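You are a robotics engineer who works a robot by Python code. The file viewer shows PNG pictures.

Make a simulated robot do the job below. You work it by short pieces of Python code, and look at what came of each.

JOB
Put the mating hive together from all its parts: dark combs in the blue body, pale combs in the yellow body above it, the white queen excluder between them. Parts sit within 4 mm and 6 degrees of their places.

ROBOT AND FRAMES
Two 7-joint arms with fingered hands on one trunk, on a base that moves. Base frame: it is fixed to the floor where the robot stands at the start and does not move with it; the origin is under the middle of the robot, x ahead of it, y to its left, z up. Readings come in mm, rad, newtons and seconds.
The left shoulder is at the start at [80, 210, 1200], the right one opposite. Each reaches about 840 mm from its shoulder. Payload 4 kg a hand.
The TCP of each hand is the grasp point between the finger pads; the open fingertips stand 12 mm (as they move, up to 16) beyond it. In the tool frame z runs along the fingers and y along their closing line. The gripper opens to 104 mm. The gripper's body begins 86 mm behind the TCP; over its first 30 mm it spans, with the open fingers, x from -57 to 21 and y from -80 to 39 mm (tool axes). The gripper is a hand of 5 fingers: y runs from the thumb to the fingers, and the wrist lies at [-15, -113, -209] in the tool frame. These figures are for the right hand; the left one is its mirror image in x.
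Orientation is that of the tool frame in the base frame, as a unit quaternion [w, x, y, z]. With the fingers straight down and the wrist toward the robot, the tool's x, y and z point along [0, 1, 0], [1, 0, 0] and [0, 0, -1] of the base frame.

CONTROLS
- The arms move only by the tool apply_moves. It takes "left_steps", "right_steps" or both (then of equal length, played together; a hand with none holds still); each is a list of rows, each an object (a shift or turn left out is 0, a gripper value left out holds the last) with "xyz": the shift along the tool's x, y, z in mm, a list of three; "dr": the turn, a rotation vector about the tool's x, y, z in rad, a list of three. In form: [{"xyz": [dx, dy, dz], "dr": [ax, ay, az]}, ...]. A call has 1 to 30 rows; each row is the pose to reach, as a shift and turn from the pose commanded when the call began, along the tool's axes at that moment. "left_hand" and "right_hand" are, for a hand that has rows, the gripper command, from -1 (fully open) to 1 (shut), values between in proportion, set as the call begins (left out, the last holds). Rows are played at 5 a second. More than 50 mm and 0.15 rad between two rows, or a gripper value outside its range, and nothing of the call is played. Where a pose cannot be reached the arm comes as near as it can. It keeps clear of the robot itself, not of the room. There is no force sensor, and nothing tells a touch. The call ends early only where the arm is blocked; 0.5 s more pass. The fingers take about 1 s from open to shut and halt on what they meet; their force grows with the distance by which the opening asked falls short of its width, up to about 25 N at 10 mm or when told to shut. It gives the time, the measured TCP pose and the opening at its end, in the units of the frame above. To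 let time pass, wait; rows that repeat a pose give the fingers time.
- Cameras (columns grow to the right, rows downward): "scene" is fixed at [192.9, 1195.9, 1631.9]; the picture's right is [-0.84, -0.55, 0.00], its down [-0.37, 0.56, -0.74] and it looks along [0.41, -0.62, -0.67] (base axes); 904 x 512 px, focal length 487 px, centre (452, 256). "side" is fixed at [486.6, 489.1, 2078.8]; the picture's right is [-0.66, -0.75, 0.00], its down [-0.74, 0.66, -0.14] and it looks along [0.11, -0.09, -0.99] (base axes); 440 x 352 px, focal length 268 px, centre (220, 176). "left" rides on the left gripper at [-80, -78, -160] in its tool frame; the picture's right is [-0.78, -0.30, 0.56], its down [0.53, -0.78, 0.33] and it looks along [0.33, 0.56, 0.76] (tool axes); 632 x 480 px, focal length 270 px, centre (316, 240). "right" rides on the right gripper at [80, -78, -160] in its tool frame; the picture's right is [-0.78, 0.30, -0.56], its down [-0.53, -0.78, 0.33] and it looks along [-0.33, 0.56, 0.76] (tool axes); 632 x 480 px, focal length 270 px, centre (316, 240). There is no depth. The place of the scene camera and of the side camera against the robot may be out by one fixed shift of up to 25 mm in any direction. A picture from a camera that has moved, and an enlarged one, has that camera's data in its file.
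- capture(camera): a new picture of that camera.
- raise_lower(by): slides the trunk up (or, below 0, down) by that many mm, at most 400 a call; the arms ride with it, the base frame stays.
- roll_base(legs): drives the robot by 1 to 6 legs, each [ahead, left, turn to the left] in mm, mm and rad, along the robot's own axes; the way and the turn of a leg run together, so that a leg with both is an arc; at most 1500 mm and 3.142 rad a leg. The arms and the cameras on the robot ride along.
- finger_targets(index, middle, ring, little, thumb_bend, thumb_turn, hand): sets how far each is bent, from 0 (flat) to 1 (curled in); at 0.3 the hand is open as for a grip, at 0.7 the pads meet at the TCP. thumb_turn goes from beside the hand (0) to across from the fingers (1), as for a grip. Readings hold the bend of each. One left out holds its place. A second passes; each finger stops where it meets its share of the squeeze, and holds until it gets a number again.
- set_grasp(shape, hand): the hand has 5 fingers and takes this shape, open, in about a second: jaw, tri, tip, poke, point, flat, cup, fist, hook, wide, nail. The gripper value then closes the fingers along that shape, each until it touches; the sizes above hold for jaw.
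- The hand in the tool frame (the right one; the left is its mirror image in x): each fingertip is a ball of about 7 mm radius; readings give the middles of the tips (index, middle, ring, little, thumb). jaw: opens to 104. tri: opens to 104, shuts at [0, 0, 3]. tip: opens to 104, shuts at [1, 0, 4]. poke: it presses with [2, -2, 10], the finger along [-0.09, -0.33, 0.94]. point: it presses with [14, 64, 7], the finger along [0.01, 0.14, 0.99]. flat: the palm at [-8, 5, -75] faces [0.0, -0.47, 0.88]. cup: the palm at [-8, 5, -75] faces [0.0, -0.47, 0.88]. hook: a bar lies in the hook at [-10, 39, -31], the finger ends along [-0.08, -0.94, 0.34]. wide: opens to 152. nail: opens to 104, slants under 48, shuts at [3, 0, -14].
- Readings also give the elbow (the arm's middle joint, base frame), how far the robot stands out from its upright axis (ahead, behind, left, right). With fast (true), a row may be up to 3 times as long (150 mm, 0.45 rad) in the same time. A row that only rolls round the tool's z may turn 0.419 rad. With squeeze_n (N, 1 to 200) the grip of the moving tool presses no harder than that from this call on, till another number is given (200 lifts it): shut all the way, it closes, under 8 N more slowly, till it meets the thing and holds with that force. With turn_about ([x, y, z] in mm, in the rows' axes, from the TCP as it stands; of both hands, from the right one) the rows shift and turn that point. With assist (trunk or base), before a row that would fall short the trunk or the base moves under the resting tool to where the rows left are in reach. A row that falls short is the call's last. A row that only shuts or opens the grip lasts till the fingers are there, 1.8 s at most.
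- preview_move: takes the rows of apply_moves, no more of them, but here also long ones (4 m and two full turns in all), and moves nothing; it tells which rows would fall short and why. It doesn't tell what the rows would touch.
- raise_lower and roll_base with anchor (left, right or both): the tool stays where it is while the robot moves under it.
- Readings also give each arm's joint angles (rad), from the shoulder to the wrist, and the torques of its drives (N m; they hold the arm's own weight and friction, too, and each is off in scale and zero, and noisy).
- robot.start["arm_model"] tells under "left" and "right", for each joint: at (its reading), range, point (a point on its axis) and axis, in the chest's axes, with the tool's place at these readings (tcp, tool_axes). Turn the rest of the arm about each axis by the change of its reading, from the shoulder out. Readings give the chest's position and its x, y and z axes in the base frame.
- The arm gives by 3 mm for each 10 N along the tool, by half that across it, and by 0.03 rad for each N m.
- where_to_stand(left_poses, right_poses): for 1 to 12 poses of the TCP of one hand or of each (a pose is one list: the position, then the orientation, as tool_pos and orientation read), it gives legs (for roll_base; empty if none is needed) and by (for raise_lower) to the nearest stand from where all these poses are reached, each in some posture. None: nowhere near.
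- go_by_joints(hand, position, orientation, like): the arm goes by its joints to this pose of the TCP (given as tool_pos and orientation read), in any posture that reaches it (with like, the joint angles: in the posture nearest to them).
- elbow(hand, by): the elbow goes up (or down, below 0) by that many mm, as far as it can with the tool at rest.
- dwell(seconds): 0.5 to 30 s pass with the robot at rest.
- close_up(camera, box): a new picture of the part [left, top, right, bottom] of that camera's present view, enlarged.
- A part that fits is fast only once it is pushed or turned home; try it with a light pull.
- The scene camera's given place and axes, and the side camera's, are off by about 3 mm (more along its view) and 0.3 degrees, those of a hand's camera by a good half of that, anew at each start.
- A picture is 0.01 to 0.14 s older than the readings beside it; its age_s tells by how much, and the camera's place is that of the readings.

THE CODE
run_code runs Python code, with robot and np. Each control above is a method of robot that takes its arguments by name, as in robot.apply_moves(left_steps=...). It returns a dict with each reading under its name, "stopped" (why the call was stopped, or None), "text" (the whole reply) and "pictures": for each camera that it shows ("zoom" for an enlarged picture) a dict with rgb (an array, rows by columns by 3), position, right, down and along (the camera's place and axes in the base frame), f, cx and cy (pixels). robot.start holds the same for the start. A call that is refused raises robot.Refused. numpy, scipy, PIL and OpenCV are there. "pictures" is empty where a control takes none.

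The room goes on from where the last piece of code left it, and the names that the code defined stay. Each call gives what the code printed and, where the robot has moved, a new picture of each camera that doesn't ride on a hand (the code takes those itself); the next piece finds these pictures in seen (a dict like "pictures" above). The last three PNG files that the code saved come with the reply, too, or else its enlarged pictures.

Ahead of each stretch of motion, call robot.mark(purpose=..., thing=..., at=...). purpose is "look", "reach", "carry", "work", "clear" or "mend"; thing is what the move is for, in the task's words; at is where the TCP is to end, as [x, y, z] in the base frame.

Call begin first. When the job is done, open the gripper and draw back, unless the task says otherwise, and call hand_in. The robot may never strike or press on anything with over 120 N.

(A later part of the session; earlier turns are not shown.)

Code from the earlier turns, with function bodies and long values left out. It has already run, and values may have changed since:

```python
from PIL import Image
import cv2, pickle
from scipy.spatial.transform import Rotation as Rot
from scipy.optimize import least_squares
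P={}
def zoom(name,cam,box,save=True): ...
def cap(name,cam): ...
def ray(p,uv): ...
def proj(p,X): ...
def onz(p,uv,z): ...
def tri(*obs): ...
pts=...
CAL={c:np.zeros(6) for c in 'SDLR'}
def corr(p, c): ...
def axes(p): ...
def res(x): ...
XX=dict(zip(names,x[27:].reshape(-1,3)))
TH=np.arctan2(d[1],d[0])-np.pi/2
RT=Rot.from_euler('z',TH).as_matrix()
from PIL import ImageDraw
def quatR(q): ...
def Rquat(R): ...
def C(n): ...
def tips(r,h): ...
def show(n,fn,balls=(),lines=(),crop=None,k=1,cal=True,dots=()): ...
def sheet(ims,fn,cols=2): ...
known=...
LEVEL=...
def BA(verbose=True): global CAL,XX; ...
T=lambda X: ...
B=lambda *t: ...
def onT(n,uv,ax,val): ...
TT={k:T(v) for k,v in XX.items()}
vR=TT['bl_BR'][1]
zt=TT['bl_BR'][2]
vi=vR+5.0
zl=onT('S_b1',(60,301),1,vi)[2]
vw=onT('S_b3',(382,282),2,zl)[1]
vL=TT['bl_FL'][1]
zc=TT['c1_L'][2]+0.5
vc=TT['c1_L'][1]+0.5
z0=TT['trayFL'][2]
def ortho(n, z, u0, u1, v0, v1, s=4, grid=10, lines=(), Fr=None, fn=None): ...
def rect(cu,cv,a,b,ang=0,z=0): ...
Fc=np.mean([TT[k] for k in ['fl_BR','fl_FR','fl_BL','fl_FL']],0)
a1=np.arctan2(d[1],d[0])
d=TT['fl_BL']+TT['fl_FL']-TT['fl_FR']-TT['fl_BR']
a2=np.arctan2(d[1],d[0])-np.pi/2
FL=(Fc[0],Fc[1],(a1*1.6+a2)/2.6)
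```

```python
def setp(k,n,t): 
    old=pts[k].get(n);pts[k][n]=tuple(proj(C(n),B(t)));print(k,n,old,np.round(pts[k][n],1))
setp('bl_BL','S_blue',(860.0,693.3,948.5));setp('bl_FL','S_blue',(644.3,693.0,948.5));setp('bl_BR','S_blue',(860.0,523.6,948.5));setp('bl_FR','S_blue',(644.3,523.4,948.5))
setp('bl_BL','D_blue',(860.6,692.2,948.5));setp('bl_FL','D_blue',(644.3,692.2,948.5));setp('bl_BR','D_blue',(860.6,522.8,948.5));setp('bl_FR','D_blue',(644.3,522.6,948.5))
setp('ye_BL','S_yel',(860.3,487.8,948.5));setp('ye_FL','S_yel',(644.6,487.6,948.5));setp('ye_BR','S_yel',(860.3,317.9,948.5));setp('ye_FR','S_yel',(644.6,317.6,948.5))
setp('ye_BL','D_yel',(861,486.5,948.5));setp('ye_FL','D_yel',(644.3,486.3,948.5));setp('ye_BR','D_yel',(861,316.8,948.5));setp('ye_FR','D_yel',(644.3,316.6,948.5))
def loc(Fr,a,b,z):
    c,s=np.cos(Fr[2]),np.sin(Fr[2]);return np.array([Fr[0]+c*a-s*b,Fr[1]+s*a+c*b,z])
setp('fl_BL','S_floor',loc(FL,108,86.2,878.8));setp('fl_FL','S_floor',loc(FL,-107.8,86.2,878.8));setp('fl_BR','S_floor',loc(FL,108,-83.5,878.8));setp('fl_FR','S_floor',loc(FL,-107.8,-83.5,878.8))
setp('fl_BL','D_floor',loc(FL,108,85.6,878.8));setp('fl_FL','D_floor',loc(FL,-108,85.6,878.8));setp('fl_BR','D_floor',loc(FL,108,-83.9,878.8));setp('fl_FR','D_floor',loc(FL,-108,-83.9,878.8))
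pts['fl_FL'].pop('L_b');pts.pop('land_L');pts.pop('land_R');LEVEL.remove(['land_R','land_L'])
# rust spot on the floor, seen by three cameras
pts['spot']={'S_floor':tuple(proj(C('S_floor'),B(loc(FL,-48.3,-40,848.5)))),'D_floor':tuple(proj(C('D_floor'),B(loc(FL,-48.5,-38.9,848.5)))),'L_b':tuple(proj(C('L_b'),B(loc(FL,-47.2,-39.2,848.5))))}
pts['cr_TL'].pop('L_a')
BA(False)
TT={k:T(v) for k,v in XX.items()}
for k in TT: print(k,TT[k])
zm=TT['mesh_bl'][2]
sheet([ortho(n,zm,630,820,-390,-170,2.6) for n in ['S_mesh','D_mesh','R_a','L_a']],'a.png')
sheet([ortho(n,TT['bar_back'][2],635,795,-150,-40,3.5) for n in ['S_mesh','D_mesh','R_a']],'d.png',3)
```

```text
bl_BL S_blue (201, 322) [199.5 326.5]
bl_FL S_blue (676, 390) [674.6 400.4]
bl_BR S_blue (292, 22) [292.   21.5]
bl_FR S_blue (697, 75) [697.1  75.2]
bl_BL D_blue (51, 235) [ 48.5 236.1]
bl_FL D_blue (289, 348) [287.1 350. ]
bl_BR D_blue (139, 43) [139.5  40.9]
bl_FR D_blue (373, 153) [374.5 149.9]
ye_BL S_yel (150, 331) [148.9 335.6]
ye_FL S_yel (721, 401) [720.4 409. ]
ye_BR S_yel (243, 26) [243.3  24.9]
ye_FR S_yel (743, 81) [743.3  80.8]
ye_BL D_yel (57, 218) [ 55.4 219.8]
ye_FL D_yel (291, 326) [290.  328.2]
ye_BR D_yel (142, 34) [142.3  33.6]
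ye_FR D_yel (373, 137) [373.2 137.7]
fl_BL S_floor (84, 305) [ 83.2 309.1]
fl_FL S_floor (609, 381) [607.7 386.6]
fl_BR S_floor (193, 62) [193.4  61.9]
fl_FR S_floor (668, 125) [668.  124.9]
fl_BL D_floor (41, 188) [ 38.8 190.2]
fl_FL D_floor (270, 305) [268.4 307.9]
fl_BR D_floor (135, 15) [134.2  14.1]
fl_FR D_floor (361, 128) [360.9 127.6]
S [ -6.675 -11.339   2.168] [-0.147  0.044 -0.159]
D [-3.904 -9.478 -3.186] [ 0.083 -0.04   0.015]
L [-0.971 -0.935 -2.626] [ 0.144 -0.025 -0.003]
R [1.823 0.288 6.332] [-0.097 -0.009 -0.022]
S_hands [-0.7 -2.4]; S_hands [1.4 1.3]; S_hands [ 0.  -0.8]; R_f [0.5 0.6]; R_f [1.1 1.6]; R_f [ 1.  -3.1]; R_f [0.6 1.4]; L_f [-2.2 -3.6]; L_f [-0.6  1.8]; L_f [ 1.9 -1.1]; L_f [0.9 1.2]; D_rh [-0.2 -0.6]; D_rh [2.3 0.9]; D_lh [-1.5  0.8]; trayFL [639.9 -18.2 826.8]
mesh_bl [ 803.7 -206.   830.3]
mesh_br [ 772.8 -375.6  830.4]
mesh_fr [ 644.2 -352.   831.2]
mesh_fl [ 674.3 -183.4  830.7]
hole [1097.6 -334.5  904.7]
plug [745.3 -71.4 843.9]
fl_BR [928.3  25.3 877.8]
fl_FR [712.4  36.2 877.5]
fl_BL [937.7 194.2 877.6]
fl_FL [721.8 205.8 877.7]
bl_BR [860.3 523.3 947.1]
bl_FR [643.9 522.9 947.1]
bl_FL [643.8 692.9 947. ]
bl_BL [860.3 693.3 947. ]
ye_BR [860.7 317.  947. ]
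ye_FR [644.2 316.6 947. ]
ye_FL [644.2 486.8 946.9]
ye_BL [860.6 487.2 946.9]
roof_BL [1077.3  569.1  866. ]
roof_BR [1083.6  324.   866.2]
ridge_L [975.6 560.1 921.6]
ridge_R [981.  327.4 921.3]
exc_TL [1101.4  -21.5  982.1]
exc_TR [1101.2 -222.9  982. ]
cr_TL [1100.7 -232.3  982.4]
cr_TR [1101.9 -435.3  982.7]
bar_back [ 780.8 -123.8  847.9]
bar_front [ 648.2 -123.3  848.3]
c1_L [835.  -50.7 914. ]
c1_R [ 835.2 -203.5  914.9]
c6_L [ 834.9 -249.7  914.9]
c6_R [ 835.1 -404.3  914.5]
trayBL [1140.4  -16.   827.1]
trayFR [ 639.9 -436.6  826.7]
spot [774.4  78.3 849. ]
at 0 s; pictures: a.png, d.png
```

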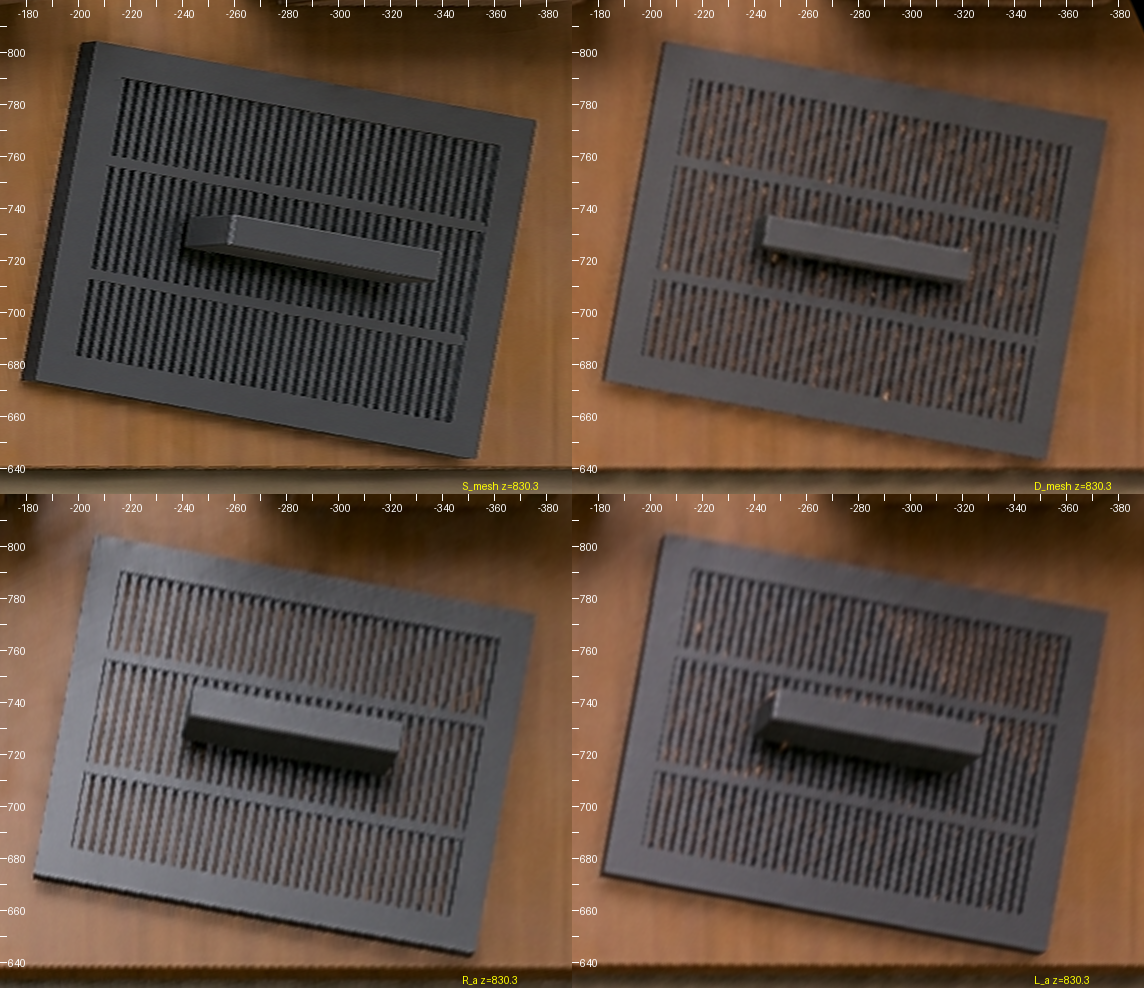

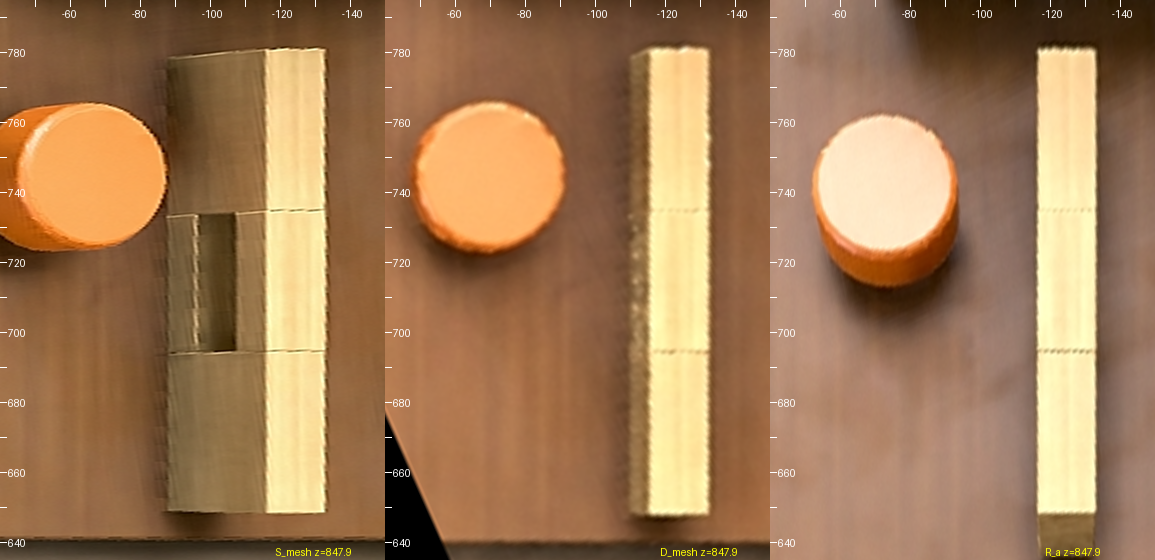

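```python
AM=robot.start['arm_model']
def rodr(a,t):
    K=np.array([[0,-a[2],a[1]],[a[2],0,-a[0]],[-a[1],a[0],0]]);return np.eye(3)+np.sin(t)*K+(1-np.cos(t))*K@K
MD={h:dict(at=np.array(AM[h]['at']),pt=np.array(AM[h]['point']),ax=np.array([np.array(a)/np.linalg.norm(a) for a in AM[h]['axis']]),tcp=np.array(AM[h]['tcp']),R=np.array(AM[h]['tool_axes']).T,rng=np.array(AM[h]['range'])) for h in AM}
def fk(h,q):
    m=MD[h];R=np.eye(3);t=np.zeros(3);ps=[];axs=[]
    for i in range(7):
        p=R@m['pt'][i]+t;a=R@m['ax'][i];ps.append(p);axs.append(a)
        Ri=rodr(a,q[i]-m['at'][i]);R=Ri@R;t=Ri@(t-p)+p
    return R@m['tcp']+t,R@m['R'],np.array(ps),np.array(axs)
def ik(h,p,R,q0,it=60,pull=0.0):
    m=MD[h];q=np.array(q0,float);lo,hi=m['rng'].T
    for k in range(it):
        x,Rx,ps,axs=fk(h,q)
        e=np.r_[(p-x)/300,Rot.from_matrix(R@Rx.T).as_rotvec()]
        J=np.r_[np.cross(axs,x-ps).T/300,axs.T]
        w=np.clip(np.minimum(q-lo,hi-q)/0.15,0.05,1)
        Jw=J*w;Ji=w[:,None]*(Jw.T@np.linalg.inv(Jw@Jw.T+1e-4*np.eye(6)))
        dq=Ji@e
        if pull and k<it-10:
            s=(q-(lo+hi)/2)/((hi-lo)/2);dq+=(np.eye(7)-np.linalg.pinv(J)@J)@(-pull*s**5)
        dq*=min(1,0.4/max(1e-9,np.abs(dq).max()))
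        q=np.clip(q+dq,lo,hi)
        if not pull and np.linalg.norm(e)<1e-4:break
    x,Rx,ps,axs=fk(h,q)
    return q,np.linalg.norm(p-x),np.linalg.norm(Rot.from_matrix(R@Rx.T).as_rotvec()),ps
for h in MD:
    x,R,ps,axs=fk(h,np.zeros(7));print(h,x,'\n',R,'\n',ps,'\n',axs)
zoom('D_base','side',[260,160,400,290]);zoom('S_base','scene',[590,310,810,510]);zoom('R_sh','right',[0,170,380,320])
r=robot.preview_move(right_steps=[{'xyz':[0,100,100]},{'xyz':[0,100,200]}]);print(r['text'])
```

```text
left [  43.705  194.403 -835.022] 
 [[ 0.     0.8   -0.6  ]
 [ 1.     0.001  0.001]
 [ 0.001 -0.6   -0.8  ]] 
 [[  77.     208.1     70.6  ]
 [  77.131  208.262    0.6  ]
 [  77.351  208.331  -89.393]
 [  57.788  208.663 -299.492]
 [  78.07   208.811 -395.449]
 [  78.525  209.175 -599.516]
 [  78.622  209.241 -669.477]] 
 [[-0.002 -0.001  1.   ]
 [ 0.    -1.    -0.001]
 [-0.002 -0.001  1.   ]
 [ 0.    -1.    -0.001]
 [-0.002 -0.001  1.   ]
 [-0.    -1.    -0.001]
 [-0.002 -0.001  1.   ]]
right [  43.765 -195.63  -835.542] 
 [[ 0.     0.8   -0.6  ]
 [ 1.     0.001  0.001]
 [ 0.001 -0.6   -0.8  ]] 
 [[  77.    -211.9     70.   ]
 [  77.116 -211.751    0.   ]
 [  77.347 -211.644  -90.074]
 [  57.746 -211.373 -300.064]
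 [  77.926 -211.177 -396.123]
 [  78.458 -210.913 -600.045]
 [  78.708 -210.813 -670.046]] 
 [[ 0.002  0.001 -1.   ]
 [ 0.    -1.    -0.001]
 [ 0.002  0.002 -1.   ]
 [-0.    -1.    -0.001]
 [ 0.002  0.001 -1.   ]
 [-0.    -1.    -0.001]
 [ 0.002  0.001 -1.   ]]
every row is in reach
right fingertips at the last pose, as now bent (base frame): [[650.0, -19.0, 886.0], [651.0, -36.0, 885.0], [651.0, -53.0, 889.0], [649.0, -68.0, 908.0], [533.0, -25.0, 887.0]]
at 0 s; pictures: scene, side, 042_zoom.png, 043_zoom.png, 044_zoom.png
```

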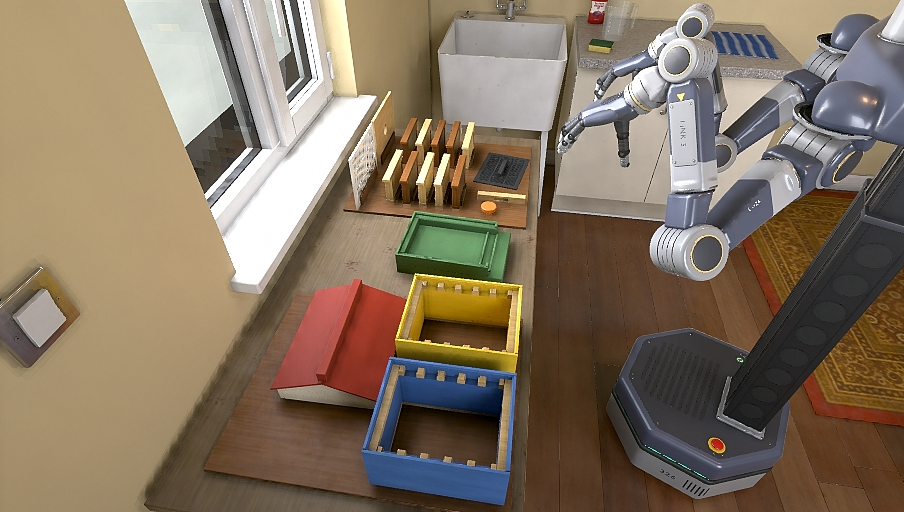

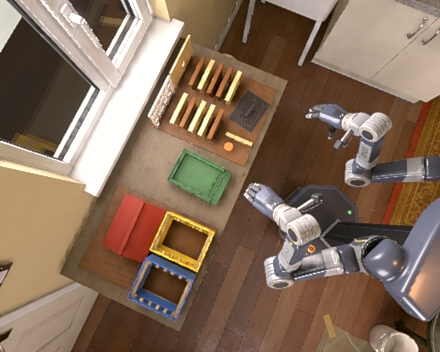

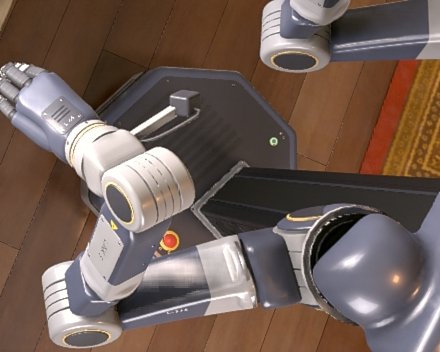

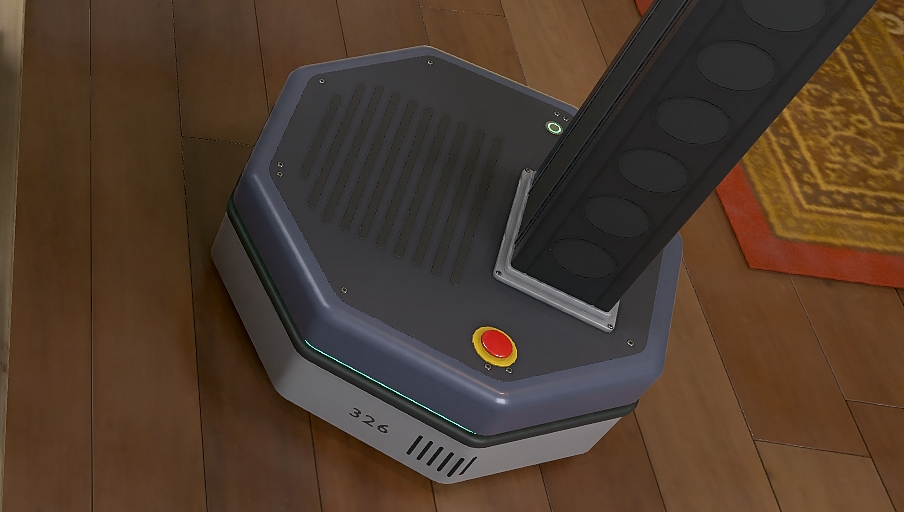

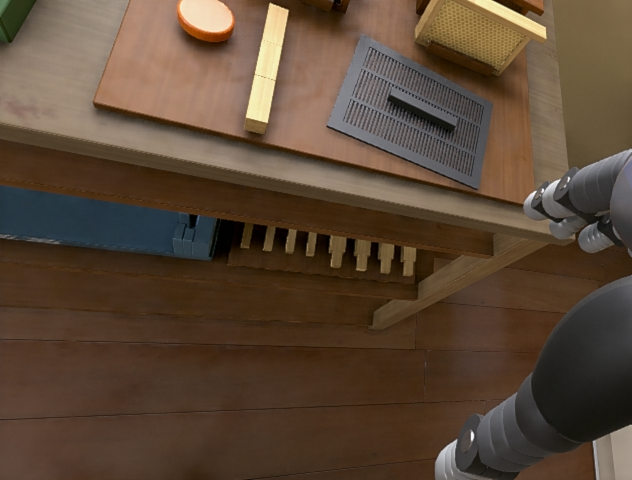

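```python
X,e=tri((C('S_base'),(495,341)),(C('D_base'),(170,241)));print('estop',X,e)
X,e=tri((C('S_base'),(554,128)),(C('D_base'),(274,141)));print('btn',X,e);zb=X[2]
for uv in [(293,68),(425,45),(683,240)]: print(onz(C('S_base'),uv,zb-5))
for uv in [(211,254),(277,390),(442,483),(590,452)]: print('low',onz(C('S_base'),uv,40))
print('leg foot',onT('R_sh',(372,328),2,0),onT('R_sh',(383,330),2,0))
ul=onT('R_sh',(372,328),2,0)[0]
print('shelf edge at leg',onT('R_sh',(417,298),0,ul),onT('R_sh',(417,285),0,ul),'apron',onT('R_sh',(490,257),0,ul),'leg top',onT('R_sh',(495,235),0,ul))
print('table corner',onT('R_sh',(572,232),2,819),onT('R_sh',(565,244),0,610))
# sill
X,e=tri((C('S_exc'),(418,33)),(C('side0'),(184,23)));print('sill far corner',T(X),e)
X,e=tri((C('S_roof'),(155,50)),(C('side0'),(95,193)));print('sill near corner',T(X),e)
print('table corners',onT('side0',(285,81),2,819),onT('side0',(180,331),2,819),onT('side0',(62,270),2,819))
print('sink',[T(tri((C('scene0'),a),(C('side0'),b))[0]) for a,b in [((540,215),(314,63))]])
```

```text
estop [-72.836 185.057 261.343] [0.1, 0.1]
btn [ -76.233 -182.223  248.487] [0.6, 0.6]
[247.178 -93.34  243.487]
[ 102.832 -238.57   243.487]
[-243.486  -96.188  243.487]
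low [245.892 109.887  40.   ]
low [104.9   249.993  40.   ]
low [-102.129  251.878   40.   ]
low [-247.908  110.709   40.   ]
leg foot [ 625.  -474.1    0. ] [ 621.  -504.2    0. ]
shelf edge at leg [ 625.  -457.8  368.8] [ 625.  -420.2  465.5] apron [ 625.  -461.2  665.9] leg top [ 625.  -420.   751.9]
table corner [ 619.8 -500.4  819. ] [ 610.  -504.   798.1]
Traceback (most recent call last):
  File "code20", line 11, in <module>
    X,e=tri((C('S_exc'),(418,33)),(C('side0'),(184,23)));print('sill far corner',T(X),e)
                                   ~^^^^^^^^^
  File "code12", line 6, in C
    def C(n): return corr(P[n],CAL[n[0]])
                               ~~~^^^^^^
KeyError: 's'
at 0 s; pictures: none, as the robot has not moved
```

```python
P['S0']=P['scene0'];P['D0']=P['side0']
X,e=tri((C('S_exc'),(418,33)),(C('D0'),(184,23)));print('sill far corner',T(X),e)
X,e=tri((C('S_roof'),(155,50)),(C('D0'),(95,193)));print('sill near corner',T(X),e)
print('table corners',onT('D0',(285,81),2,819),onT('D0',(180,331),2,819),onT('D0',(62,270),2,819))
print('sink leg',onT('D0',(314,63),2,0),onT('D0',(245,43),2,0),'cabinet',onT('D0',(312,60),2,0),onT('D0',(412,102),2,0))
Rz=lambda a:Rot.from_euler('z',a).as_matrix()
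RD0=np.array([[0,1,0],[1,0,0],[0,0,-1.]])
def DN(psi,pitch=0): return Rz(np.radians(psi))@RD0@Rot.from_rotvec([np.radians(pitch),0,0]).as_matrix()
print(DN(0,30)[:,2])
def tochest(stand,p,R):
    M=Rz(np.radians(stand[2])).T
    return M@(np.array(p,float)-[stand[0],stand[1],stand[3]]),M@R
def family(h,stand,p,R,n=14):
    pc,Rc=tochest(stand,p,R);out=[];rs=np.random.RandomState(0);m=MD[h];lo,hi=m['rng'].T;sg=1 if h=='left' else -1
    for i in range(n):
        q0=m['at']+rs.randn(7)*[.6,.4,.9,.3,1.2,.3,1.2]
        q,e,er,ps=ik(h,pc,Rc,np.clip(q0,lo,hi),50,pull=0.15)
        if e<1 and er<0.01: out.append((np.min(np.minimum(q-lo,hi-q)),q,Rz(np.radians(stand[2]))@ps[3]+[stand[0],stand[1],stand[3]]))
    out.sort(key=lambda a:-a[0]);return out
SUP=np.array([[1,0,0],[0,0,1],[0,-1,0.]])  # x=+u, y=-Z, z=+v
keys={'meshP':((724,-279,842),DN(-10)),'meshL':((828,115,863),DN(87)),'barP':((715,-124,847),DN(90)),'barL':((727,120,869),DN(-3)),
'cFar':((1019,-327,915),DN(0)),'cFarUp':((1019,-327,1020),DN(0)),'cNear':((835,-127,915),DN(0)),'hvB':((755,118,975),DN(-3)),'hvYup':((755,118,1200),DN(-3)),'hvYup2':((895,111,1200),DN(-3)),
'exc':((1101,-122,975),DN(0)),'crown':((1101,-334,975),DN(0)),'excL':((825,10,1000),SUP),'crL':((825,10,1110),SUP)}
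for stand in [(340,-40,0,1300),(330,0,20,1300),(330,0,20,1420)]:
    print(stand)
    for k,(p,R) in keys.items():
        f=family('right',stand,p,R,6)
        print('  ',k,[(round(a,2),np.round(q,1).tolist(),np.round(e).tolist()) for a,q,e in f[:1]])
```

```text
sill far corner [1174.  -516.5  925.8] [0.3, 0.3]
sill near corner [1181.8  371.2  916.5] [6.6, 6.6]
table corners [ 624.1 -500.9  819. ] [609.  771.8 819. ] [1207.7  755.   819. ]
sink leg [  444.  -1225.1     0. ] [ 1042. -1159.     0.] cabinet [  469.  -1243.5     0. ] [ -410.5 -1228.9     0. ]
[-0.5    0.    -0.866]
(340, -40, 0, 1300)
   meshP [(np.float64(0.66), [0.5, -0.3, -0.3, 1.9, -0.0, -1.0, -0.1], [318.0, -208.0, 1020.0])]
   meshL [(np.float64(0.74), [-0.6, 0.8, 0.2, 0.8, 0.5, -1.2, -1.2], [570.0, -138.0, 1068.0])]
   barP [(np.float64(0.39), [0.2, 0.1, -0.3, 1.6, 0.7, -1.6, -1.4], [435.0, -262.0, 1000.0])]
   barL [(np.float64(0.62), [-1.2, 0.5, 0.1, 1.2, -0.6, -1.4, 1.1], [460.0, -142.0, 1023.0])]
   cFar [(np.float64(0.84), [0.2, 0.8, -0.1, 0.9, 0.2, -1.0, -0.2], [612.0, -298.0, 1076.0])]
   cFarUp [(np.float64(0.74), [-0.2, 1.0, 0.8, 1.0, -0.4, -1.3, -0.5], [662.0, -191.0, 1137.0])]
   cNear [(np.float64(0.74), [-1.0, 0.3, 0.8, 1.7, -0.3, -1.3, 0.2], [447.0, -184.0, 1009.0])]
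   hvB [(np.float64(0.51), [-1.4, 0.7, 0.5, 1.4, -0.8, -1.5, 0.8], [444.0, -78.0, 1056.0])]
   hvYup [(np.float64(0.33), [-1.5, 1.3, 0.7, 1.4, -1.3, -1.7, 0.4], [431.0, 34.0, 1207.0])]
   hvYup2 [(np.float64(0.5), [-1.2, 1.7, 1.3, 0.9, -1.7, -1.2, 0.4], [501.0, 36.0, 1322.0])]
   exc [(np.float64(0.16), [-0.2, 1.3, -0.4, 0.2, 0.2, -0.8, 0.3], [697.0, -215.0, 1198.0])]
   crown [(np.float64(0.22), [0.2, 1.2, -0.2, 0.3, 0.3, -0.9, -0.2], [689.0, -309.0, 1186.0])]
   excL [(np.float64(0.25), [-0.8, 1.3, 2.0, 1.4, -0.7, -1.8, 0.9], [598.0, -22.0, 1232.0])]
   crL [(np.float64(0.22), [-0.1, 0.6, -0.1, 1.5, 1.0, -1.8, 2.1], [573.0, -240.0, 1043.0])]
(330, 0, 20, 1300)
   meshP [(np.float64(0.6), [1.1, -0.4, -0.1, 2.0, 0.3, -1.0, -0.6], [380.0, -82.0, 1030.0])]
   meshL [(np.float64(0.58), [-0.8, 1.0, 1.7, 1.3, -0.4, -1.4, -1.9], [556.0, 75.0, 1150.0])]
   barP [(np.float64(0.47), [-1.2, -0.7, 1.2, 1.7, 1.3, -1.2, -1.3], [459.0, -368.0, 1072.0])]
   barL [(np.float64(0.56), [-1.3, 0.2, 0.6, 1.6, -0.7, -1.4, 1.1], [463.0, -138.0, 1001.0])]
   cFar [(np.float64(0.89), [0.1, 1.2, 1.7, 1.1, -0.7, -1.0, -1.2], [747.0, -97.0, 1197.0])]
   cFarUp [(np.float64(0.73), [0.1, 1.4, 1.6, 1.2, -0.9, -1.1, -1.2], [759.0, -81.0, 1260.0])]
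   cNear [(np.float64(0.62), [-0.4, -0.0, 0.6, 1.9, -0.1, -1.3, 0.1], [450.0, -179.0, 1000.0])]
   hvB [(np.float64(0.39), [-1.3, 0.4, 0.7, 1.8, -0.8, -1.6, 0.7], [459.0, -65.0, 1020.0])]
   hvYup [(np.float64(0.44), [-1.4, 1.4, 1.0, 1.8, -1.6, -1.6, 0.1], [401.0, 110.0, 1228.0])]
   hvYup2 [(np.float64(0.53), [-1.1, 1.6, 1.3, 1.4, -1.6, -1.3, 0.0], [497.0, 127.0, 1314.0])]
   exc [(np.float64(0.84), [0.3, 0.9, -0.1, 0.9, -0.0, -1.1, 0.1], [700.0, -164.0, 1101.0])]
   crown [(np.float64(0.63), [0.6, 1.0, 0.2, 0.7, 0.1, -1.1, -0.4], [714.0, -236.0, 1129.0])]
   excL [(np.float64(0.21), [-0.3, 1.5, 2.2, 1.6, -1.0, -1.8, 0.4], [701.0, 25.0, 1282.0])]
   crL [(np.float64(0.23), [0.9, 0.5, -0.6, 1.8, 1.3, -1.8, 2.2], [585.0, -257.0, 1033.0])]
(330, 0, 20, 1420)
   meshP [(np.float64(0.75), [1.1, -0.3, -0.1, 1.5, 0.5, -0.7, -0.8], [389.0, -91.0, 1143.0])]
   meshL [(np.float64(0.81), [-0.5, 0.5, 0.9, 0.8, 0.2, -1.1, -1.6], [553.0, -51.0, 1156.0])]
   barP [(np.float64(0.5), [1.1, -0.0, -0.5, 1.3, 0.6, -1.5, -2.0], [447.0, -158.0, 1121.0])]
   barL [(np.float64(0.85), [-0.9, 0.1, 0.2, 1.2, -0.7, -1.2, 1.4], [477.0, -154.0, 1120.0])]
   cFar [(np.float64(0.67), [0.6, 0.7, 0.3, 0.7, 0.2, -0.8, -0.6], [638.0, -212.0, 1171.0])]
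   cFarUp [(np.float64(0.89), [0.3, 0.8, 0.9, 1.0, -0.2, -1.1, -0.8], [681.0, -144.0, 1203.0])]
   cNear [(np.float64(0.95), [-0.0, -0.1, 0.2, 1.6, -0.1, -0.9, 0.2], [424.0, -187.0, 1124.0])]
   hvB [(np.float64(0.65), [-1.2, 0.2, 0.6, 1.5, -0.6, -1.4, 1.0], [468.0, -129.0, 1123.0])]
   hvYup [(np.float64(0.38), [-1.4, 0.9, 0.9, 1.9, -1.1, -1.6, 0.3], [421.0, 41.0, 1215.0])]
   hvYup2 [(np.float64(0.49), [-0.9, 1.0, 0.8, 1.5, -0.9, -1.5, 0.2], [539.0, 56.0, 1236.0])]
   exc [(np.float64(0.53), [0.3, 0.9, -0.0, 0.6, -0.0, -0.8, 0.1], [689.0, -161.0, 1209.0])]
   crown [(np.float64(0.2), [0.7, 1.0, 0.1, 0.2, 0.2, -0.7, -0.5], [712.0, -248.0, 1252.0])]
   excL [(np.float64(0.22), [-0.4, 1.0, 2.0, 1.3, -0.5, -1.8, 0.6], [648.0, 10.0, 1256.0])]
   crL [(np.float64(0.21), [-0.3, 1.4, 2.2, 1.6, -1.0, -1.8, 0.4], [700.0, 25.0, 1391.0])]
at 0 s; pictures: none, as the robot has not moved
```

```python
from scipy.spatial.transform import Slerp
from scipy.interpolate import CubicSpline, PchipInterpolator
S=dict(robot.start)
CMD={}
def meas(h,r=None):
    r=r or S;return RT.T@np.array(r[h+'_tool_pos']),RT.T@quatR(r[h+'_orientation'])
def stand(r=None):
    r=r or S;x,y,a=r['robot x, y, heading'];t=RT.T@[x,y,0];return np.array([t[0],t[1],np.degrees(a-TH),r['chest position'][2]])
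def rep(hs=('right',)):
    print('t',S['time_s'],'stopped',S['stopped'],'stand',np.round(stand(),1))
    for h in hs:
        p,R=meas(h);print(' ',h,np.round(p,1),'x',np.round(R[:,0],3),'y',np.round(R[:,1],3),'z',np.round(R[:,2],3),'w',S[h+'_width'],'\n    q',S[h+'_joint angles'],'elbow',T(S[h+'_elbow']))
        if h in CMD: print('    meas-cmd',np.round(p-CMD[h][0],1),np.round(Rot.from_matrix(R@CMD[h][1].T).as_rotvec(),4))
def upd(r):
    global S
    S={k:v for k,v in r.items()};return r
def mark(purpose,thing,t): robot.mark(purpose=purpose,thing=thing,at=[round(float(a),1) for a in B(t)])
def roll(u,v,hd,**kw):
    s=stand();th=np.radians(hd-s[2]);d=Rz(-np.radians(s[2]))@[u-s[0],v-s[1],0]
    if abs(th)>1e-3:
        c=1/np.tan(th/2);leg=[th/2*(c*d[0]+d[1]),th/2*(-d[0]+c*d[1]),th]
    else: leg=[d[0],d[1],0.]
    print('leg',np.round(leg,3))
    upd(robot.roll_base(legs=[[float(a) for a in leg]],**kw));s2=stand()
    M=Rz(np.radians(s2[2]-s[2]))
    for h in CMD: CMD[h]=(M@(CMD[h][0]-[s[0],s[1],0])+[s2[0],s2[1],0],M@CMD[h][1])
def lift(by,**kw):
    upd(robot.raise_lower(by=float(by),**kw))
    for h in CMD:
        if kw.get('anchor') not in (h,'both'): CMD[h]=(CMD[h][0]+[0,0,by],CMD[h][1])
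for h in ('left','right'): CMD[h]=(meas(h)[0],RT.T@RD0)
mark('reach','mesh insert of the hive floor',(724,-279,842))
lift(150);rep(('left','right'))
roll(320,-10,15);rep(('left','right'))
print(S['text'])
cap('R1','right');cap('L1','left')
sheet([Image.fromarray(P['R1']['rgb']),Image.fromarray(P['L1']['rgb'])],'a.png')
```

```text
t 2.4 stopped None stand [   0.8    1.8  -24.4 1345.9]
  left [ 530.4  122.7 1288.6] x [ 0.415  0.91  -0.003] y [ 0.91  -0.415 -0.003] z [-0.004 -0.001 -1.   ] w 103.8 
    q [1.072, 1.285, -0.59, 1.922, 1.14, -2.018, 0.394] elbow [ 379.8  337.1 1244. ]
    meas-cmd [-0.4  0.3 -0.9] [-0.001  0.004  0.   ]
  right [ 438.7 -225.8 1237.2] x [ 0.415  0.91  -0.001] y [ 0.91  -0.415 -0.001] z [-0.002 -0.001 -1.   ] w 103.5 
    q [-0.768, 1.021, 0.311, 1.74, -0.639, -2.019, 0.024] elbow [ 214.8 -136.9 1175.4]
    meas-cmd [ 0.3  0.9 -1.1] [-0.001  0.002 -0.   ]
leg [325.448  14.766   0.688]
t 5.5 stopped None stand [ 318.1  -13.3   14.5 1347.2]
  left [ 650.7  416.6 1290.1] x [-0.252  0.968 -0.003] y [ 0.968  0.252 -0.005] z [-0.005 -0.004 -1.   ] w 103.8 
    q [1.07, 1.285, -0.588, 1.922, 1.141, -2.018, 0.396] elbow [ 397.4  488.9 1248.1]
    meas-cmd [-3.7  2.9  0.6] [-0.004  0.005  0.002]
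  right [ 799.5   88.4 1238.1] x [-0.252  0.968 -0.003] y [ 0.968  0.252 -0.001] z [-0.    -0.003 -1.   ] w 103.5 
    q [-0.766, 1.023, 0.311, 1.738, -0.639, -2.019, 0.024] elbow [ 568.3   16.7 1174.9]
    meas-cmd [-2.5  4.2 -0.2] [-0.003  0.     0.002]
time_s: 5.5
left_tool_pos: [419.4, 648.9, 1290.1]
left_orientation: [0.0, 0.43, 0.903, -0.003]
left_width: 103.8
left_shape: jaw
left_bend: [0.3, 0.3, 0.3, 0.3, 0.3, 0.97]
left_fingertips: [[-5.9, 58.6, 2.8], [10.7, 59.0, 3.8], [28.0, 59.8, -0.6], [43.4, 57.4, -19.0], [0.0, -58.7, 1.3]]
left_joint angles: [1.07, 1.285, -0.588, 1.922, 1.141, -2.018, 0.396]
left_joint torques: [-0.57, 9.94, 2.79, -0.08, -0.26, 0.77, 0.12]
left_elbow: [158.9, 609.7, 1248.1]
right_tool_pos: [690.9, 411.9, 1238.1]
right_orientation: [0.001, 0.43, 0.903, -0.001]
right_width: 103.5
right_shape: jaw
right_bend: [0.3, 0.3, 0.3, 0.3, 0.3, 0.97]
right_fingertips: [[5.7, 58.1, 2.7], [-11.7, 59.6, 4.1], [-28.0, 58.7, -0.3], [-43.2, 57.1, -18.8], [0.1, -59.0, 2.5]]
right_joint angles: [-0.766, 1.023, 0.311, 1.738, -0.639, -2.019, 0.024]
right_joint torques: [-0.16, 12.65, -1.28, 2.48, 0.0, 0.74, 0.01]
right_elbow: [510.2, 250.8, 1174.9]
trunk travel left (down, up): [-722.0, 118.0]
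robot x, y, heading: [295.0, 119.8, 0.681]
stands out: [570.0, 270.0, 540.0, 299.0]
chest position: [294.3, 123.2, 1347.2]
chest axes: [[0.7767, 0.6299, -0.0027], [-0.6299, 0.7767, -0.0018], [0.001, 0.0031, 1.0]]
at 6 s; pictures: scene, side, a.png
```

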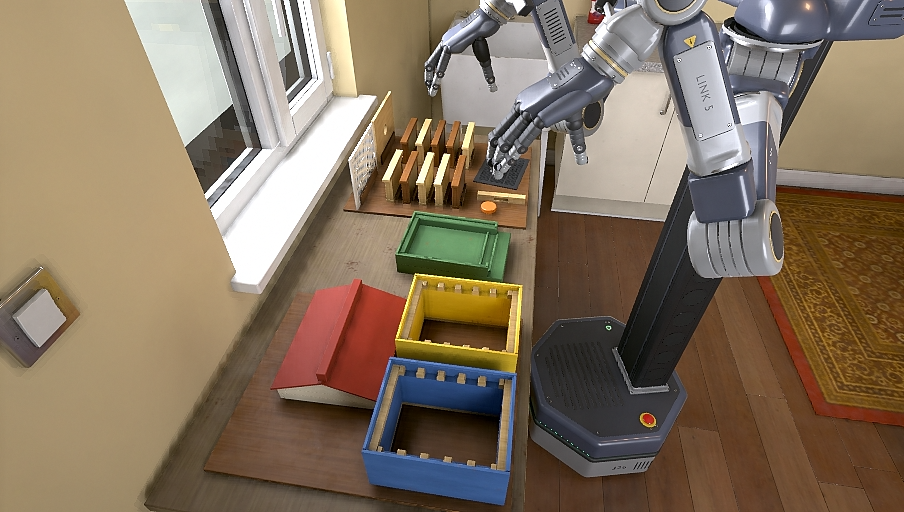

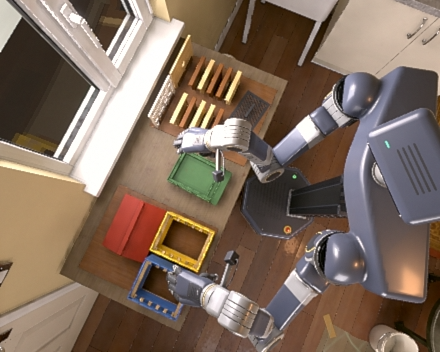

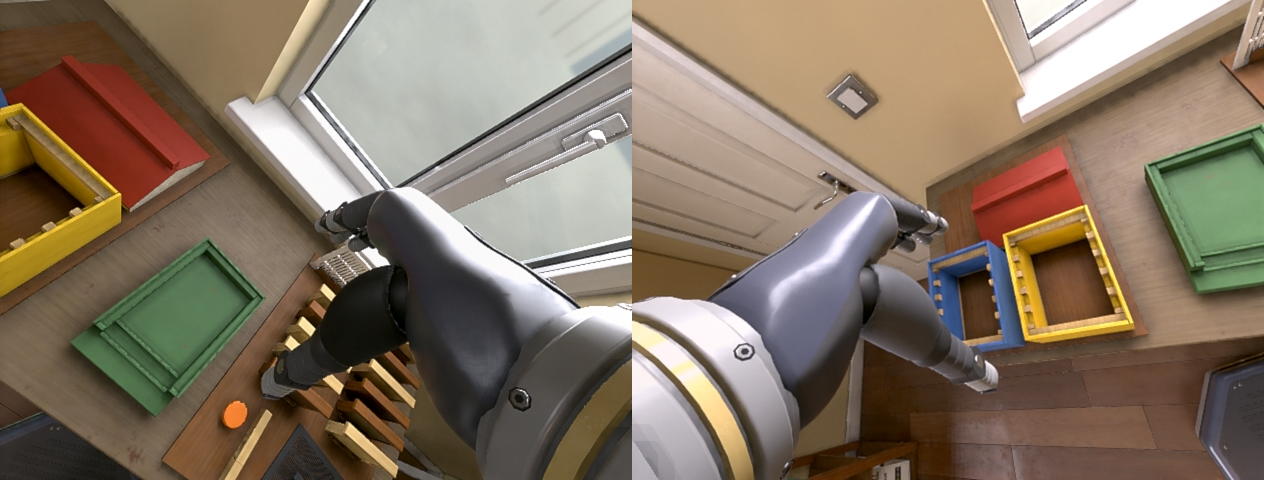

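```python
zoom('R1_f','right',[60,230,280,425]);zoom('R1_y','right',[0,45,235,260]);zoom('L1_b','left',[285,140,525,360]);zoom('L1_f','left',[490,110,632,305]);zoom('R1_t','right',[150,270,430,480])
def ov(n,keys,fn=None,k=1.5):
    im=show(n,None,dots=[XX[q] for q in keys],k=k)
    if fn: im.save(fn)
    print(n,{q:np.round(proj(C(n),XX[q])*k).tolist() for q in keys})
    return im
ov('R1_f',['fl_BR','fl_FR','fl_BL','fl_FL','spot'],'a.png',2)
ov('L1_b',['bl_BR','bl_FR','bl_BL','ye_BR','ye_FR','ye_FL','ye_BL','roof_BL','roof_BR','ridge_L','ridge_R'],'d.png',2)
```

```text
R1_f {'fl_BR': [1107.0, 332.0], 'fl_FR': [672.0, 826.0], 'fl_BL': [818.0, 28.0], 'fl_FL': [253.0, 447.0], 'spot': [707.0, 572.0]}
L1_b {'bl_BR': [414.0, 434.0], 'bl_FR': [495.0, 884.0], 'bl_BL': [150.0, 530.0], 'ye_BR': [844.0, 277.0], 'ye_FR': [1049.0, 795.0], 'ye_FL': [576.0, 871.0], 'ye_BL': [479.0, 410.0], 'roof_BL': [354.0, 208.0], 'roof_BR': [727.0, 21.0], 'ridge_L': [345.0, 294.0], 'ridge_R': [751.0, 108.0]}
at 6 s; pictures: a.png, d.png
```

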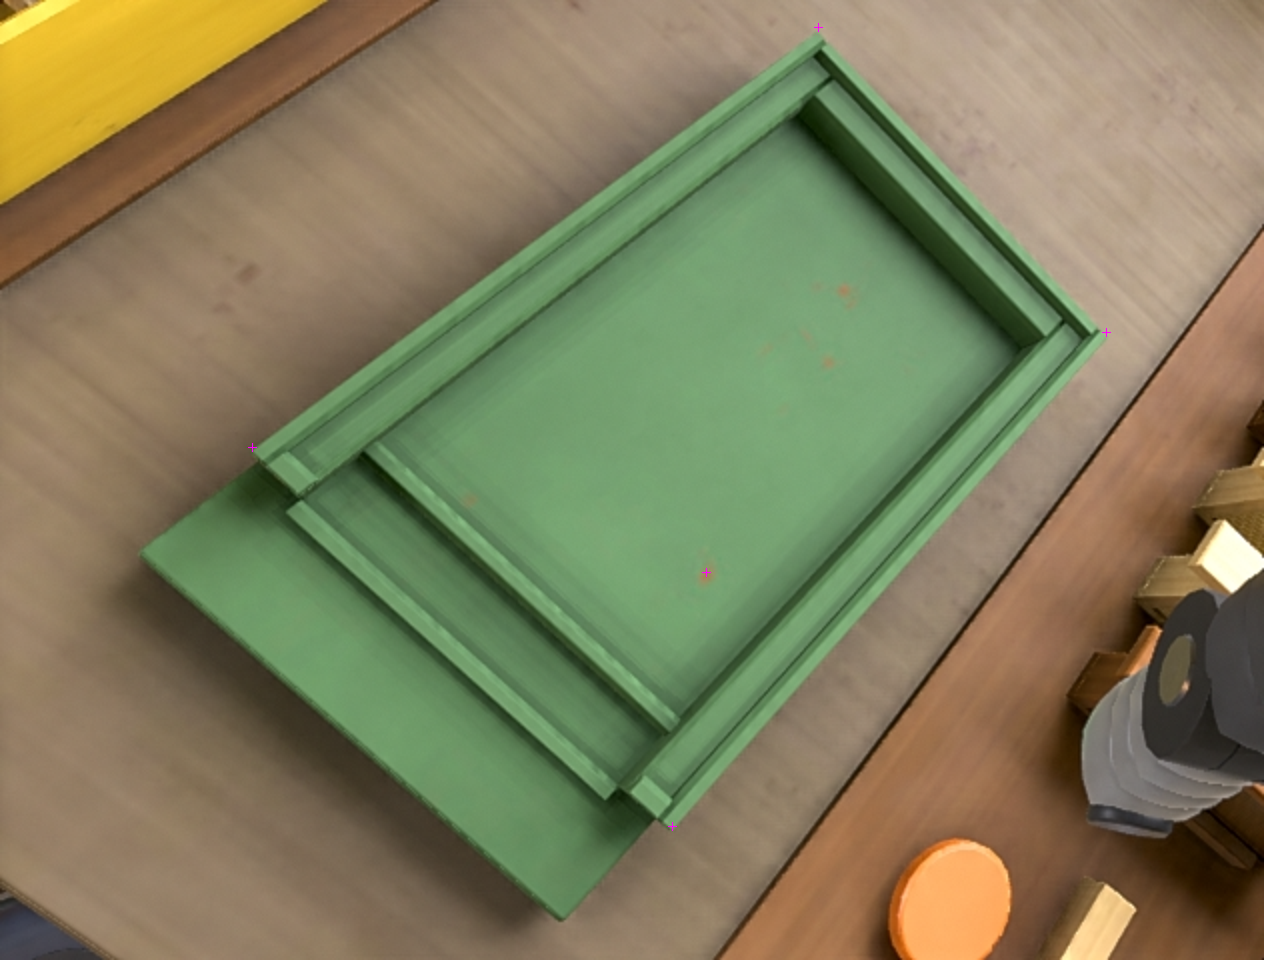

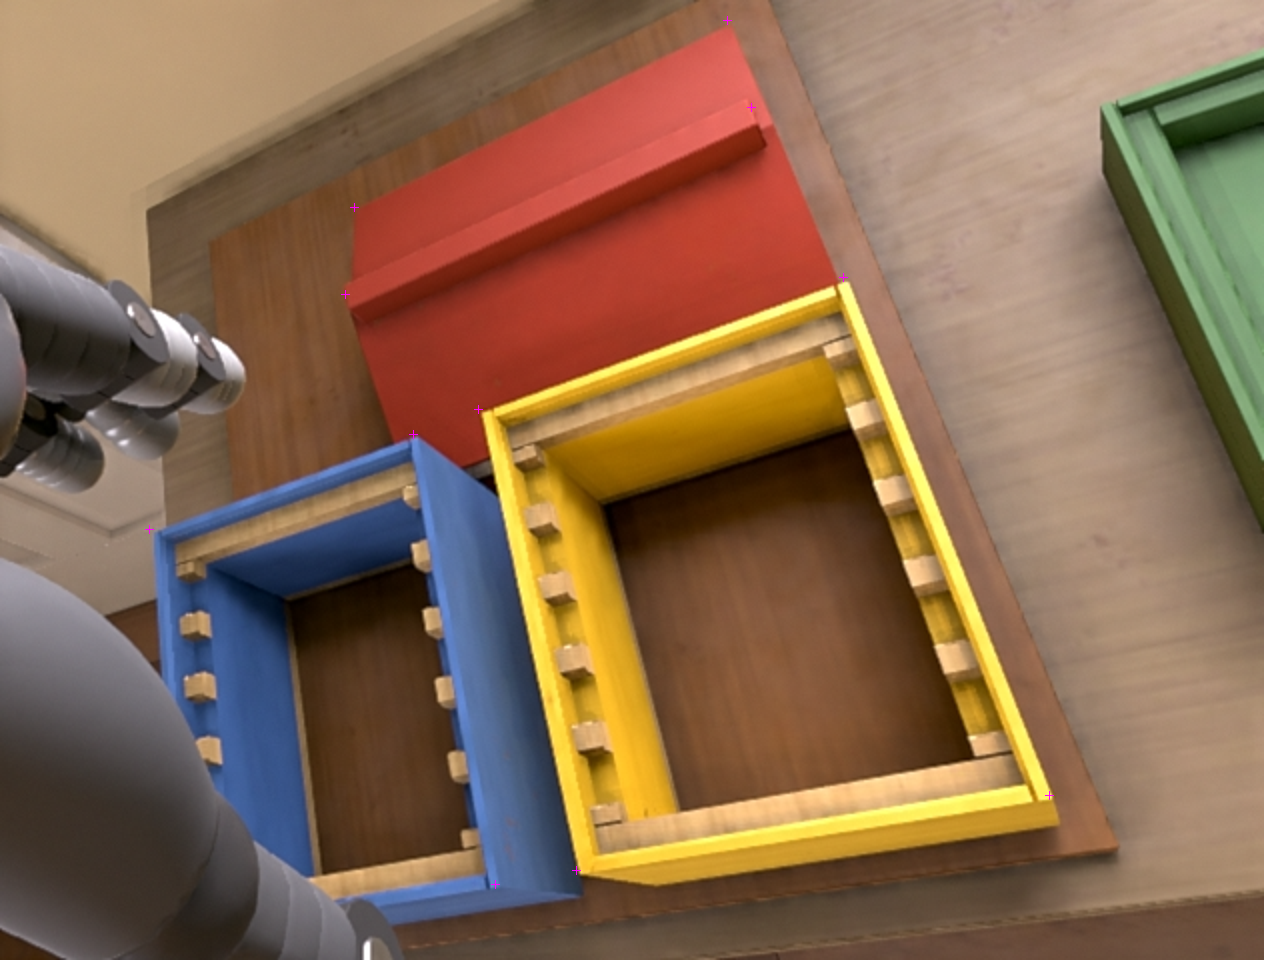

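```python
def add(n,k,**o):
    for q,uv in o.items(): pts.setdefault(q,{})[n]=(uv[0]/k,uv[1]/k)
add('R1_f',2,fl_BL=(819,34),fl_BR=(1106,337),fl_FR=(670,827),fl_FL=(252,451),spot=(706,574))
add('L1_b',2,bl_BR=(416,435),bl_BL=(155,531),ye_BR=(848,282),ye_FR=(1050,797),ye_FL=(581,872),ye_BL=(483,412),roof_BL=(356,208),roof_BR=(731,26),ridge_R=(753,111),ridge_L=(347,295),fl_BL=(1101,106))
SHOT={}
def sid(n): return (n[0],)+tuple(np.round(P[n]['position'],1))
def C(n): return corr(P[n],CAL[n[0]]+SHOT.get(sid(n),0))
def BA(verbose=False):
    global XX,TT
    names=list(pts)
    X0=np.array([tri(*[(C(n),uv) for n,uv in pts[k].items()])[0] for k in names])
    pics=sorted(set(n for k in names for n in pts[k])|set(k[0] for k in known))
    shots=sorted(set(sid(n) for n in pics if n[0] in 'LR'));ns=len(shots);o=27+6*ns
    byp={n:(np.array([i for i,k in enumerate(names) if n in pts[k]],int),np.array([pts[k][n] for k in names if n in pts[k]],float)) for n in pics}
    A0={};
    for n in pics:
        U,_,Vt=np.linalg.svd(axes(P[n]));A0[n]=U@Vt
    lev=[[names.index(g) for g in grp] for grp in LEVEL]
    def res(x):
        cal={c:x[6*i:6*i+6] for i,c in enumerate('SDLR')};sh=x[24:27];X=x[o:].reshape(-1,3);r=[];sx=x[27:o].reshape(-1,6)
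        def pr(n,Y):
            c=cal[n[0]]+(sx[shots.index(sid(n))] if n[0] in 'LR' else 0);p=P[n]
            d=((Y-p['position'])@A0[n]-c[:3])@Rot.from_rotvec(c[3:]).as_matrix()
            return p['f']*d[...,:2]/d[...,2:]+[p['cx'],p['cy']]
        for n in pics:
            i,uv=byp[n]
            if len(i): r.append((pr(n,X[i])-uv).ravel()/1.1)
        for n,Xk,uv,sg in known: r.append((pr(n,Xk)-uv)/sg)
        for c,n in (('S','scene0'),('D','side0')):
            r+=[(cal[c][:3]-axes(P[n]).T@sh)/np.array([2,2,5]),cal[c][3:]/0.0035]
        for c in 'LR': r+=[cal[c][:3]/np.array([1.2,1.2,3]),cal[c][3:]/0.002]
        r+=[sh/14,(sx/np.array([.4,.4,.4,.0012,.0012,.0012])).ravel()]
        for g in lev: r.append((X[g,2]-X[g,2].mean())/0.6)
        return np.concatenate(r)
    s=least_squares(res,np.r_[np.concatenate([CAL[c] for c in 'SDLR']),8,0,4,np.zeros(6*ns),X0.ravel()],loss='soft_l1',x_scale='jac',f_scale=1.5,max_nfev=25)
    x=s.x
    for i,c in enumerate('SDLR'): CAL[c]=x[6*i:6*i+6];print(c,CAL[c][:3],np.degrees(CAL[c][3:]))
    for i,k in enumerate(shots): SHOT[k]=x[27+6*i:33+6*i]
    XX=dict(zip(names,x[o:].reshape(-1,3)));TT={k:T(v) for k,v in XX.items()}
    bad=[(k,n,np.round(proj(C(n),XX[k])-uv,1).tolist()) for k in names for n,uv in pts[k].items() if np.abs(proj(C(n),XX[k])-uv).max()>2]
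    print('big',bad)
    print('shots',[np.r_[np.round(SHOT[k][:3],1),np.round(SHOT[k][3:]*1000,1)].tolist() for k in shots])
    if verbose: print({k:v.tolist() for k,v in TT.items()})
BA(True)
def path(h,wps,v=170,w=0.55,n=None,ease=(1,1),start=None):
    """rows through way points (pos,R) in the table frame, on a smooth curve; v mm/s, w rad/s"""
    p0,R0=start or meas(h)
    ps=np.array([p0]+[np.array(a[0],float) for a in wps]);Rs=[R0]+[a[1] for a in wps]
    seg=[max(np.linalg.norm(ps[i+1]-ps[i])/v,np.linalg.norm(Rot.from_matrix(Rs[i].T@Rs[i+1]).as_rotvec())/w,1e-3) for i in range(len(wps))]
    t=np.r_[0,np.cumsum(seg)]
    f=PchipInterpolator(t,ps,axis=0);sl=Slerp(t,Rot.from_matrix(Rs))
    tt=np.linspace(0,t[-1],400);pp=f(tt);rr=sl(tt)
    ds=np.maximum(np.linalg.norm(np.diff(pp,axis=0),axis=1)/v,(rr[:-1].inv()*rr[1:]).magnitude()/w)+1e-9
    cs=np.r_[0,np.cumsum(ds)]
    if n is None: n=max(1,int(np.ceil(cs[-1]/0.2+(0.6*ease[0]+0.9*ease[1] if cs[-1]>0.25 else 0))))
    wt=np.ones(n)
    if n>=4:
        if ease[0]: wt[0]=0.5
        if ease[1]: wt[-1]=0.35;wt[-2]=0.75
    ts=np.clip(np.interp(np.cumsum(wt)/wt.sum()*cs[-1],cs,tt),0,t[-1])
    return [(f(x),sl(x).as_matrix()) for x in ts],(p0,R0)
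def torows(poses,st):
    p0,R0=st
    return [{'xyz':[float(a) for a in R0.T@(p-p0)],'dr':[float(a) for a in Rot.from_matrix(R0.T@R).as_rotvec()]} for p,R in poses]
def gv(wd): return float(np.clip(1-2*wd/104,-1,1))
def play(kw,pre=False):
    if pre:
        r=robot.preview_move(**{k:v for k,v in kw.items() if k.endswith('_steps')});print(r['text']);return r
    upd(robot.apply_moves(**kw))
    for h in CMD:
        if h+'_steps' in kw:
            e=kw[h+'_steps'][-1];p,R=CMD[h];CMD[h]=(p+R@np.array(e.get('xyz',[0,0,0])),R@Rot.from_rotvec(e.get('dr',[0,0,0])).as_matrix())
    if S['stopped']: print('STOPPED',S['stopped'])
def go(h,wps,width=None,pre=False,v=170,w=0.55,n=None,ease=(1,1),start=None,**kw):
    poses,st=path(h,wps,v,w,n,ease,start);k={h+'_steps':torows(poses,st)};k.update(kw)
    if width is not None: k[h+'_hand']=gv(width)
    print('rows',len(poses));return play(k,pre)
mc=np.mean([TT[k] for k in ['mesh_bl','mesh_br','mesh_fr','mesh_fl']],0);print(mc)
go('right',[((760,-170,1040),DN(-3)),((mc[0],mc[1]+3,900),DN(-10.2))],pre=True)
```

```text
S [ -6.135 -10.863   5.8  ] [-0.09   0.075 -0.161]
D [-3.808 -9.302  0.086] [0.103 0.001 0.022]
L [-1.053 -1.22  -3.289] [ 0.108  0.015 -0.028]
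R [1.821 0.108 5.991] [-0.085 -0.016 -0.054]
big [('trayFL', 'D_tray', [-2.3, 1.2]), ('mesh_br', 'R_a', [1.0, -2.2]), ('mesh_fr', 'R_a', [-1.0, 2.7]), ('exc_TR', 'L_a', [-0.8, -2.3])]
shots [[-0.0, 0.0, 0.1, -0.0, 0.0, 0.4], [-0.1, -0.1, -0.1, 0.7, 0.1, -0.6], [0.1, 0.0, 0.1, -0.7, -0.1, -0.1], [0.0, -0.0, -0.0, 0.2, -0.0, -0.3]]
{'trayFL': [639.3, -18.3, 827.6], 'mesh_bl': [802.5, -205.7, 831.2], 'mesh_br': [771.6, -374.9, 831.3], 'mesh_fr': [643.4, -351.6, 832.0], 'mesh_fl': [673.5, -183.2, 831.6], 'hole': [1095.4, -333.7, 905.4], 'plug': [744.4, -71.4, 844.7], 'fl_BR': [926.9, 24.9, 878.3], 'fl_FR': [711.7, 36.2, 878.1], 'fl_BL': [936.2, 193.3, 877.9], 'fl_FL': [721.0, 205.1, 878.1], 'bl_BR': [859.4, 521.4, 946.7], 'bl_FR': [643.5, 521.1, 946.6], 'bl_FL': [643.5, 690.7, 946.6], 'bl_BL': [859.3, 690.8, 946.4], 'ye_BR': [859.5, 315.5, 946.5], 'ye_FR': [643.8, 315.5, 946.7], 'ye_FL': [643.7, 485.0, 946.4], 'ye_BL': [859.6, 485.3, 946.4], 'roof_BL': [1075.7, 567.0, 865.9], 'roof_BR': [1081.8, 322.4, 866.0], 'ridge_L': [974.1, 558.2, 921.7], 'ridge_R': [979.5, 326.3, 921.4], 'exc_TL': [1099.3, -21.3, 982.6], 'exc_TR': [1099.1, -222.3, 982.5], 'cr_TL': [1098.6, -231.7, 982.9], 'cr_TR': [1099.8, -434.2, 983.2], 'bar_back': [779.8, -123.7, 848.7], 'bar_front': [647.5, -123.2, 849.1], 'c1_L': [833.8, -50.7, 914.7], 'c1_R': [834.0, -203.2, 915.6], 'c6_L': [833.7, -249.2, 915.6], 'c6_R': [833.9, -403.5, 915.3], 'trayBL': [1138.2, -16.2, 827.9], 'trayFR': [639.1, -436.0, 827.5], 'spot': [773.5, 78.1, 849.8]}
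[ 722.75  -278.85   831.525]
rows 17
every row is in reach
right fingertips at the last pose, as now bent (base frame): [[825.0, 67.0, 897.0], [830.0, 51.0, 896.0], [835.0, 35.0, 900.0], [836.0, 20.0, 919.0], [713.0, 33.0, 898.0]]
at 6 s; pictures: scene, side
```

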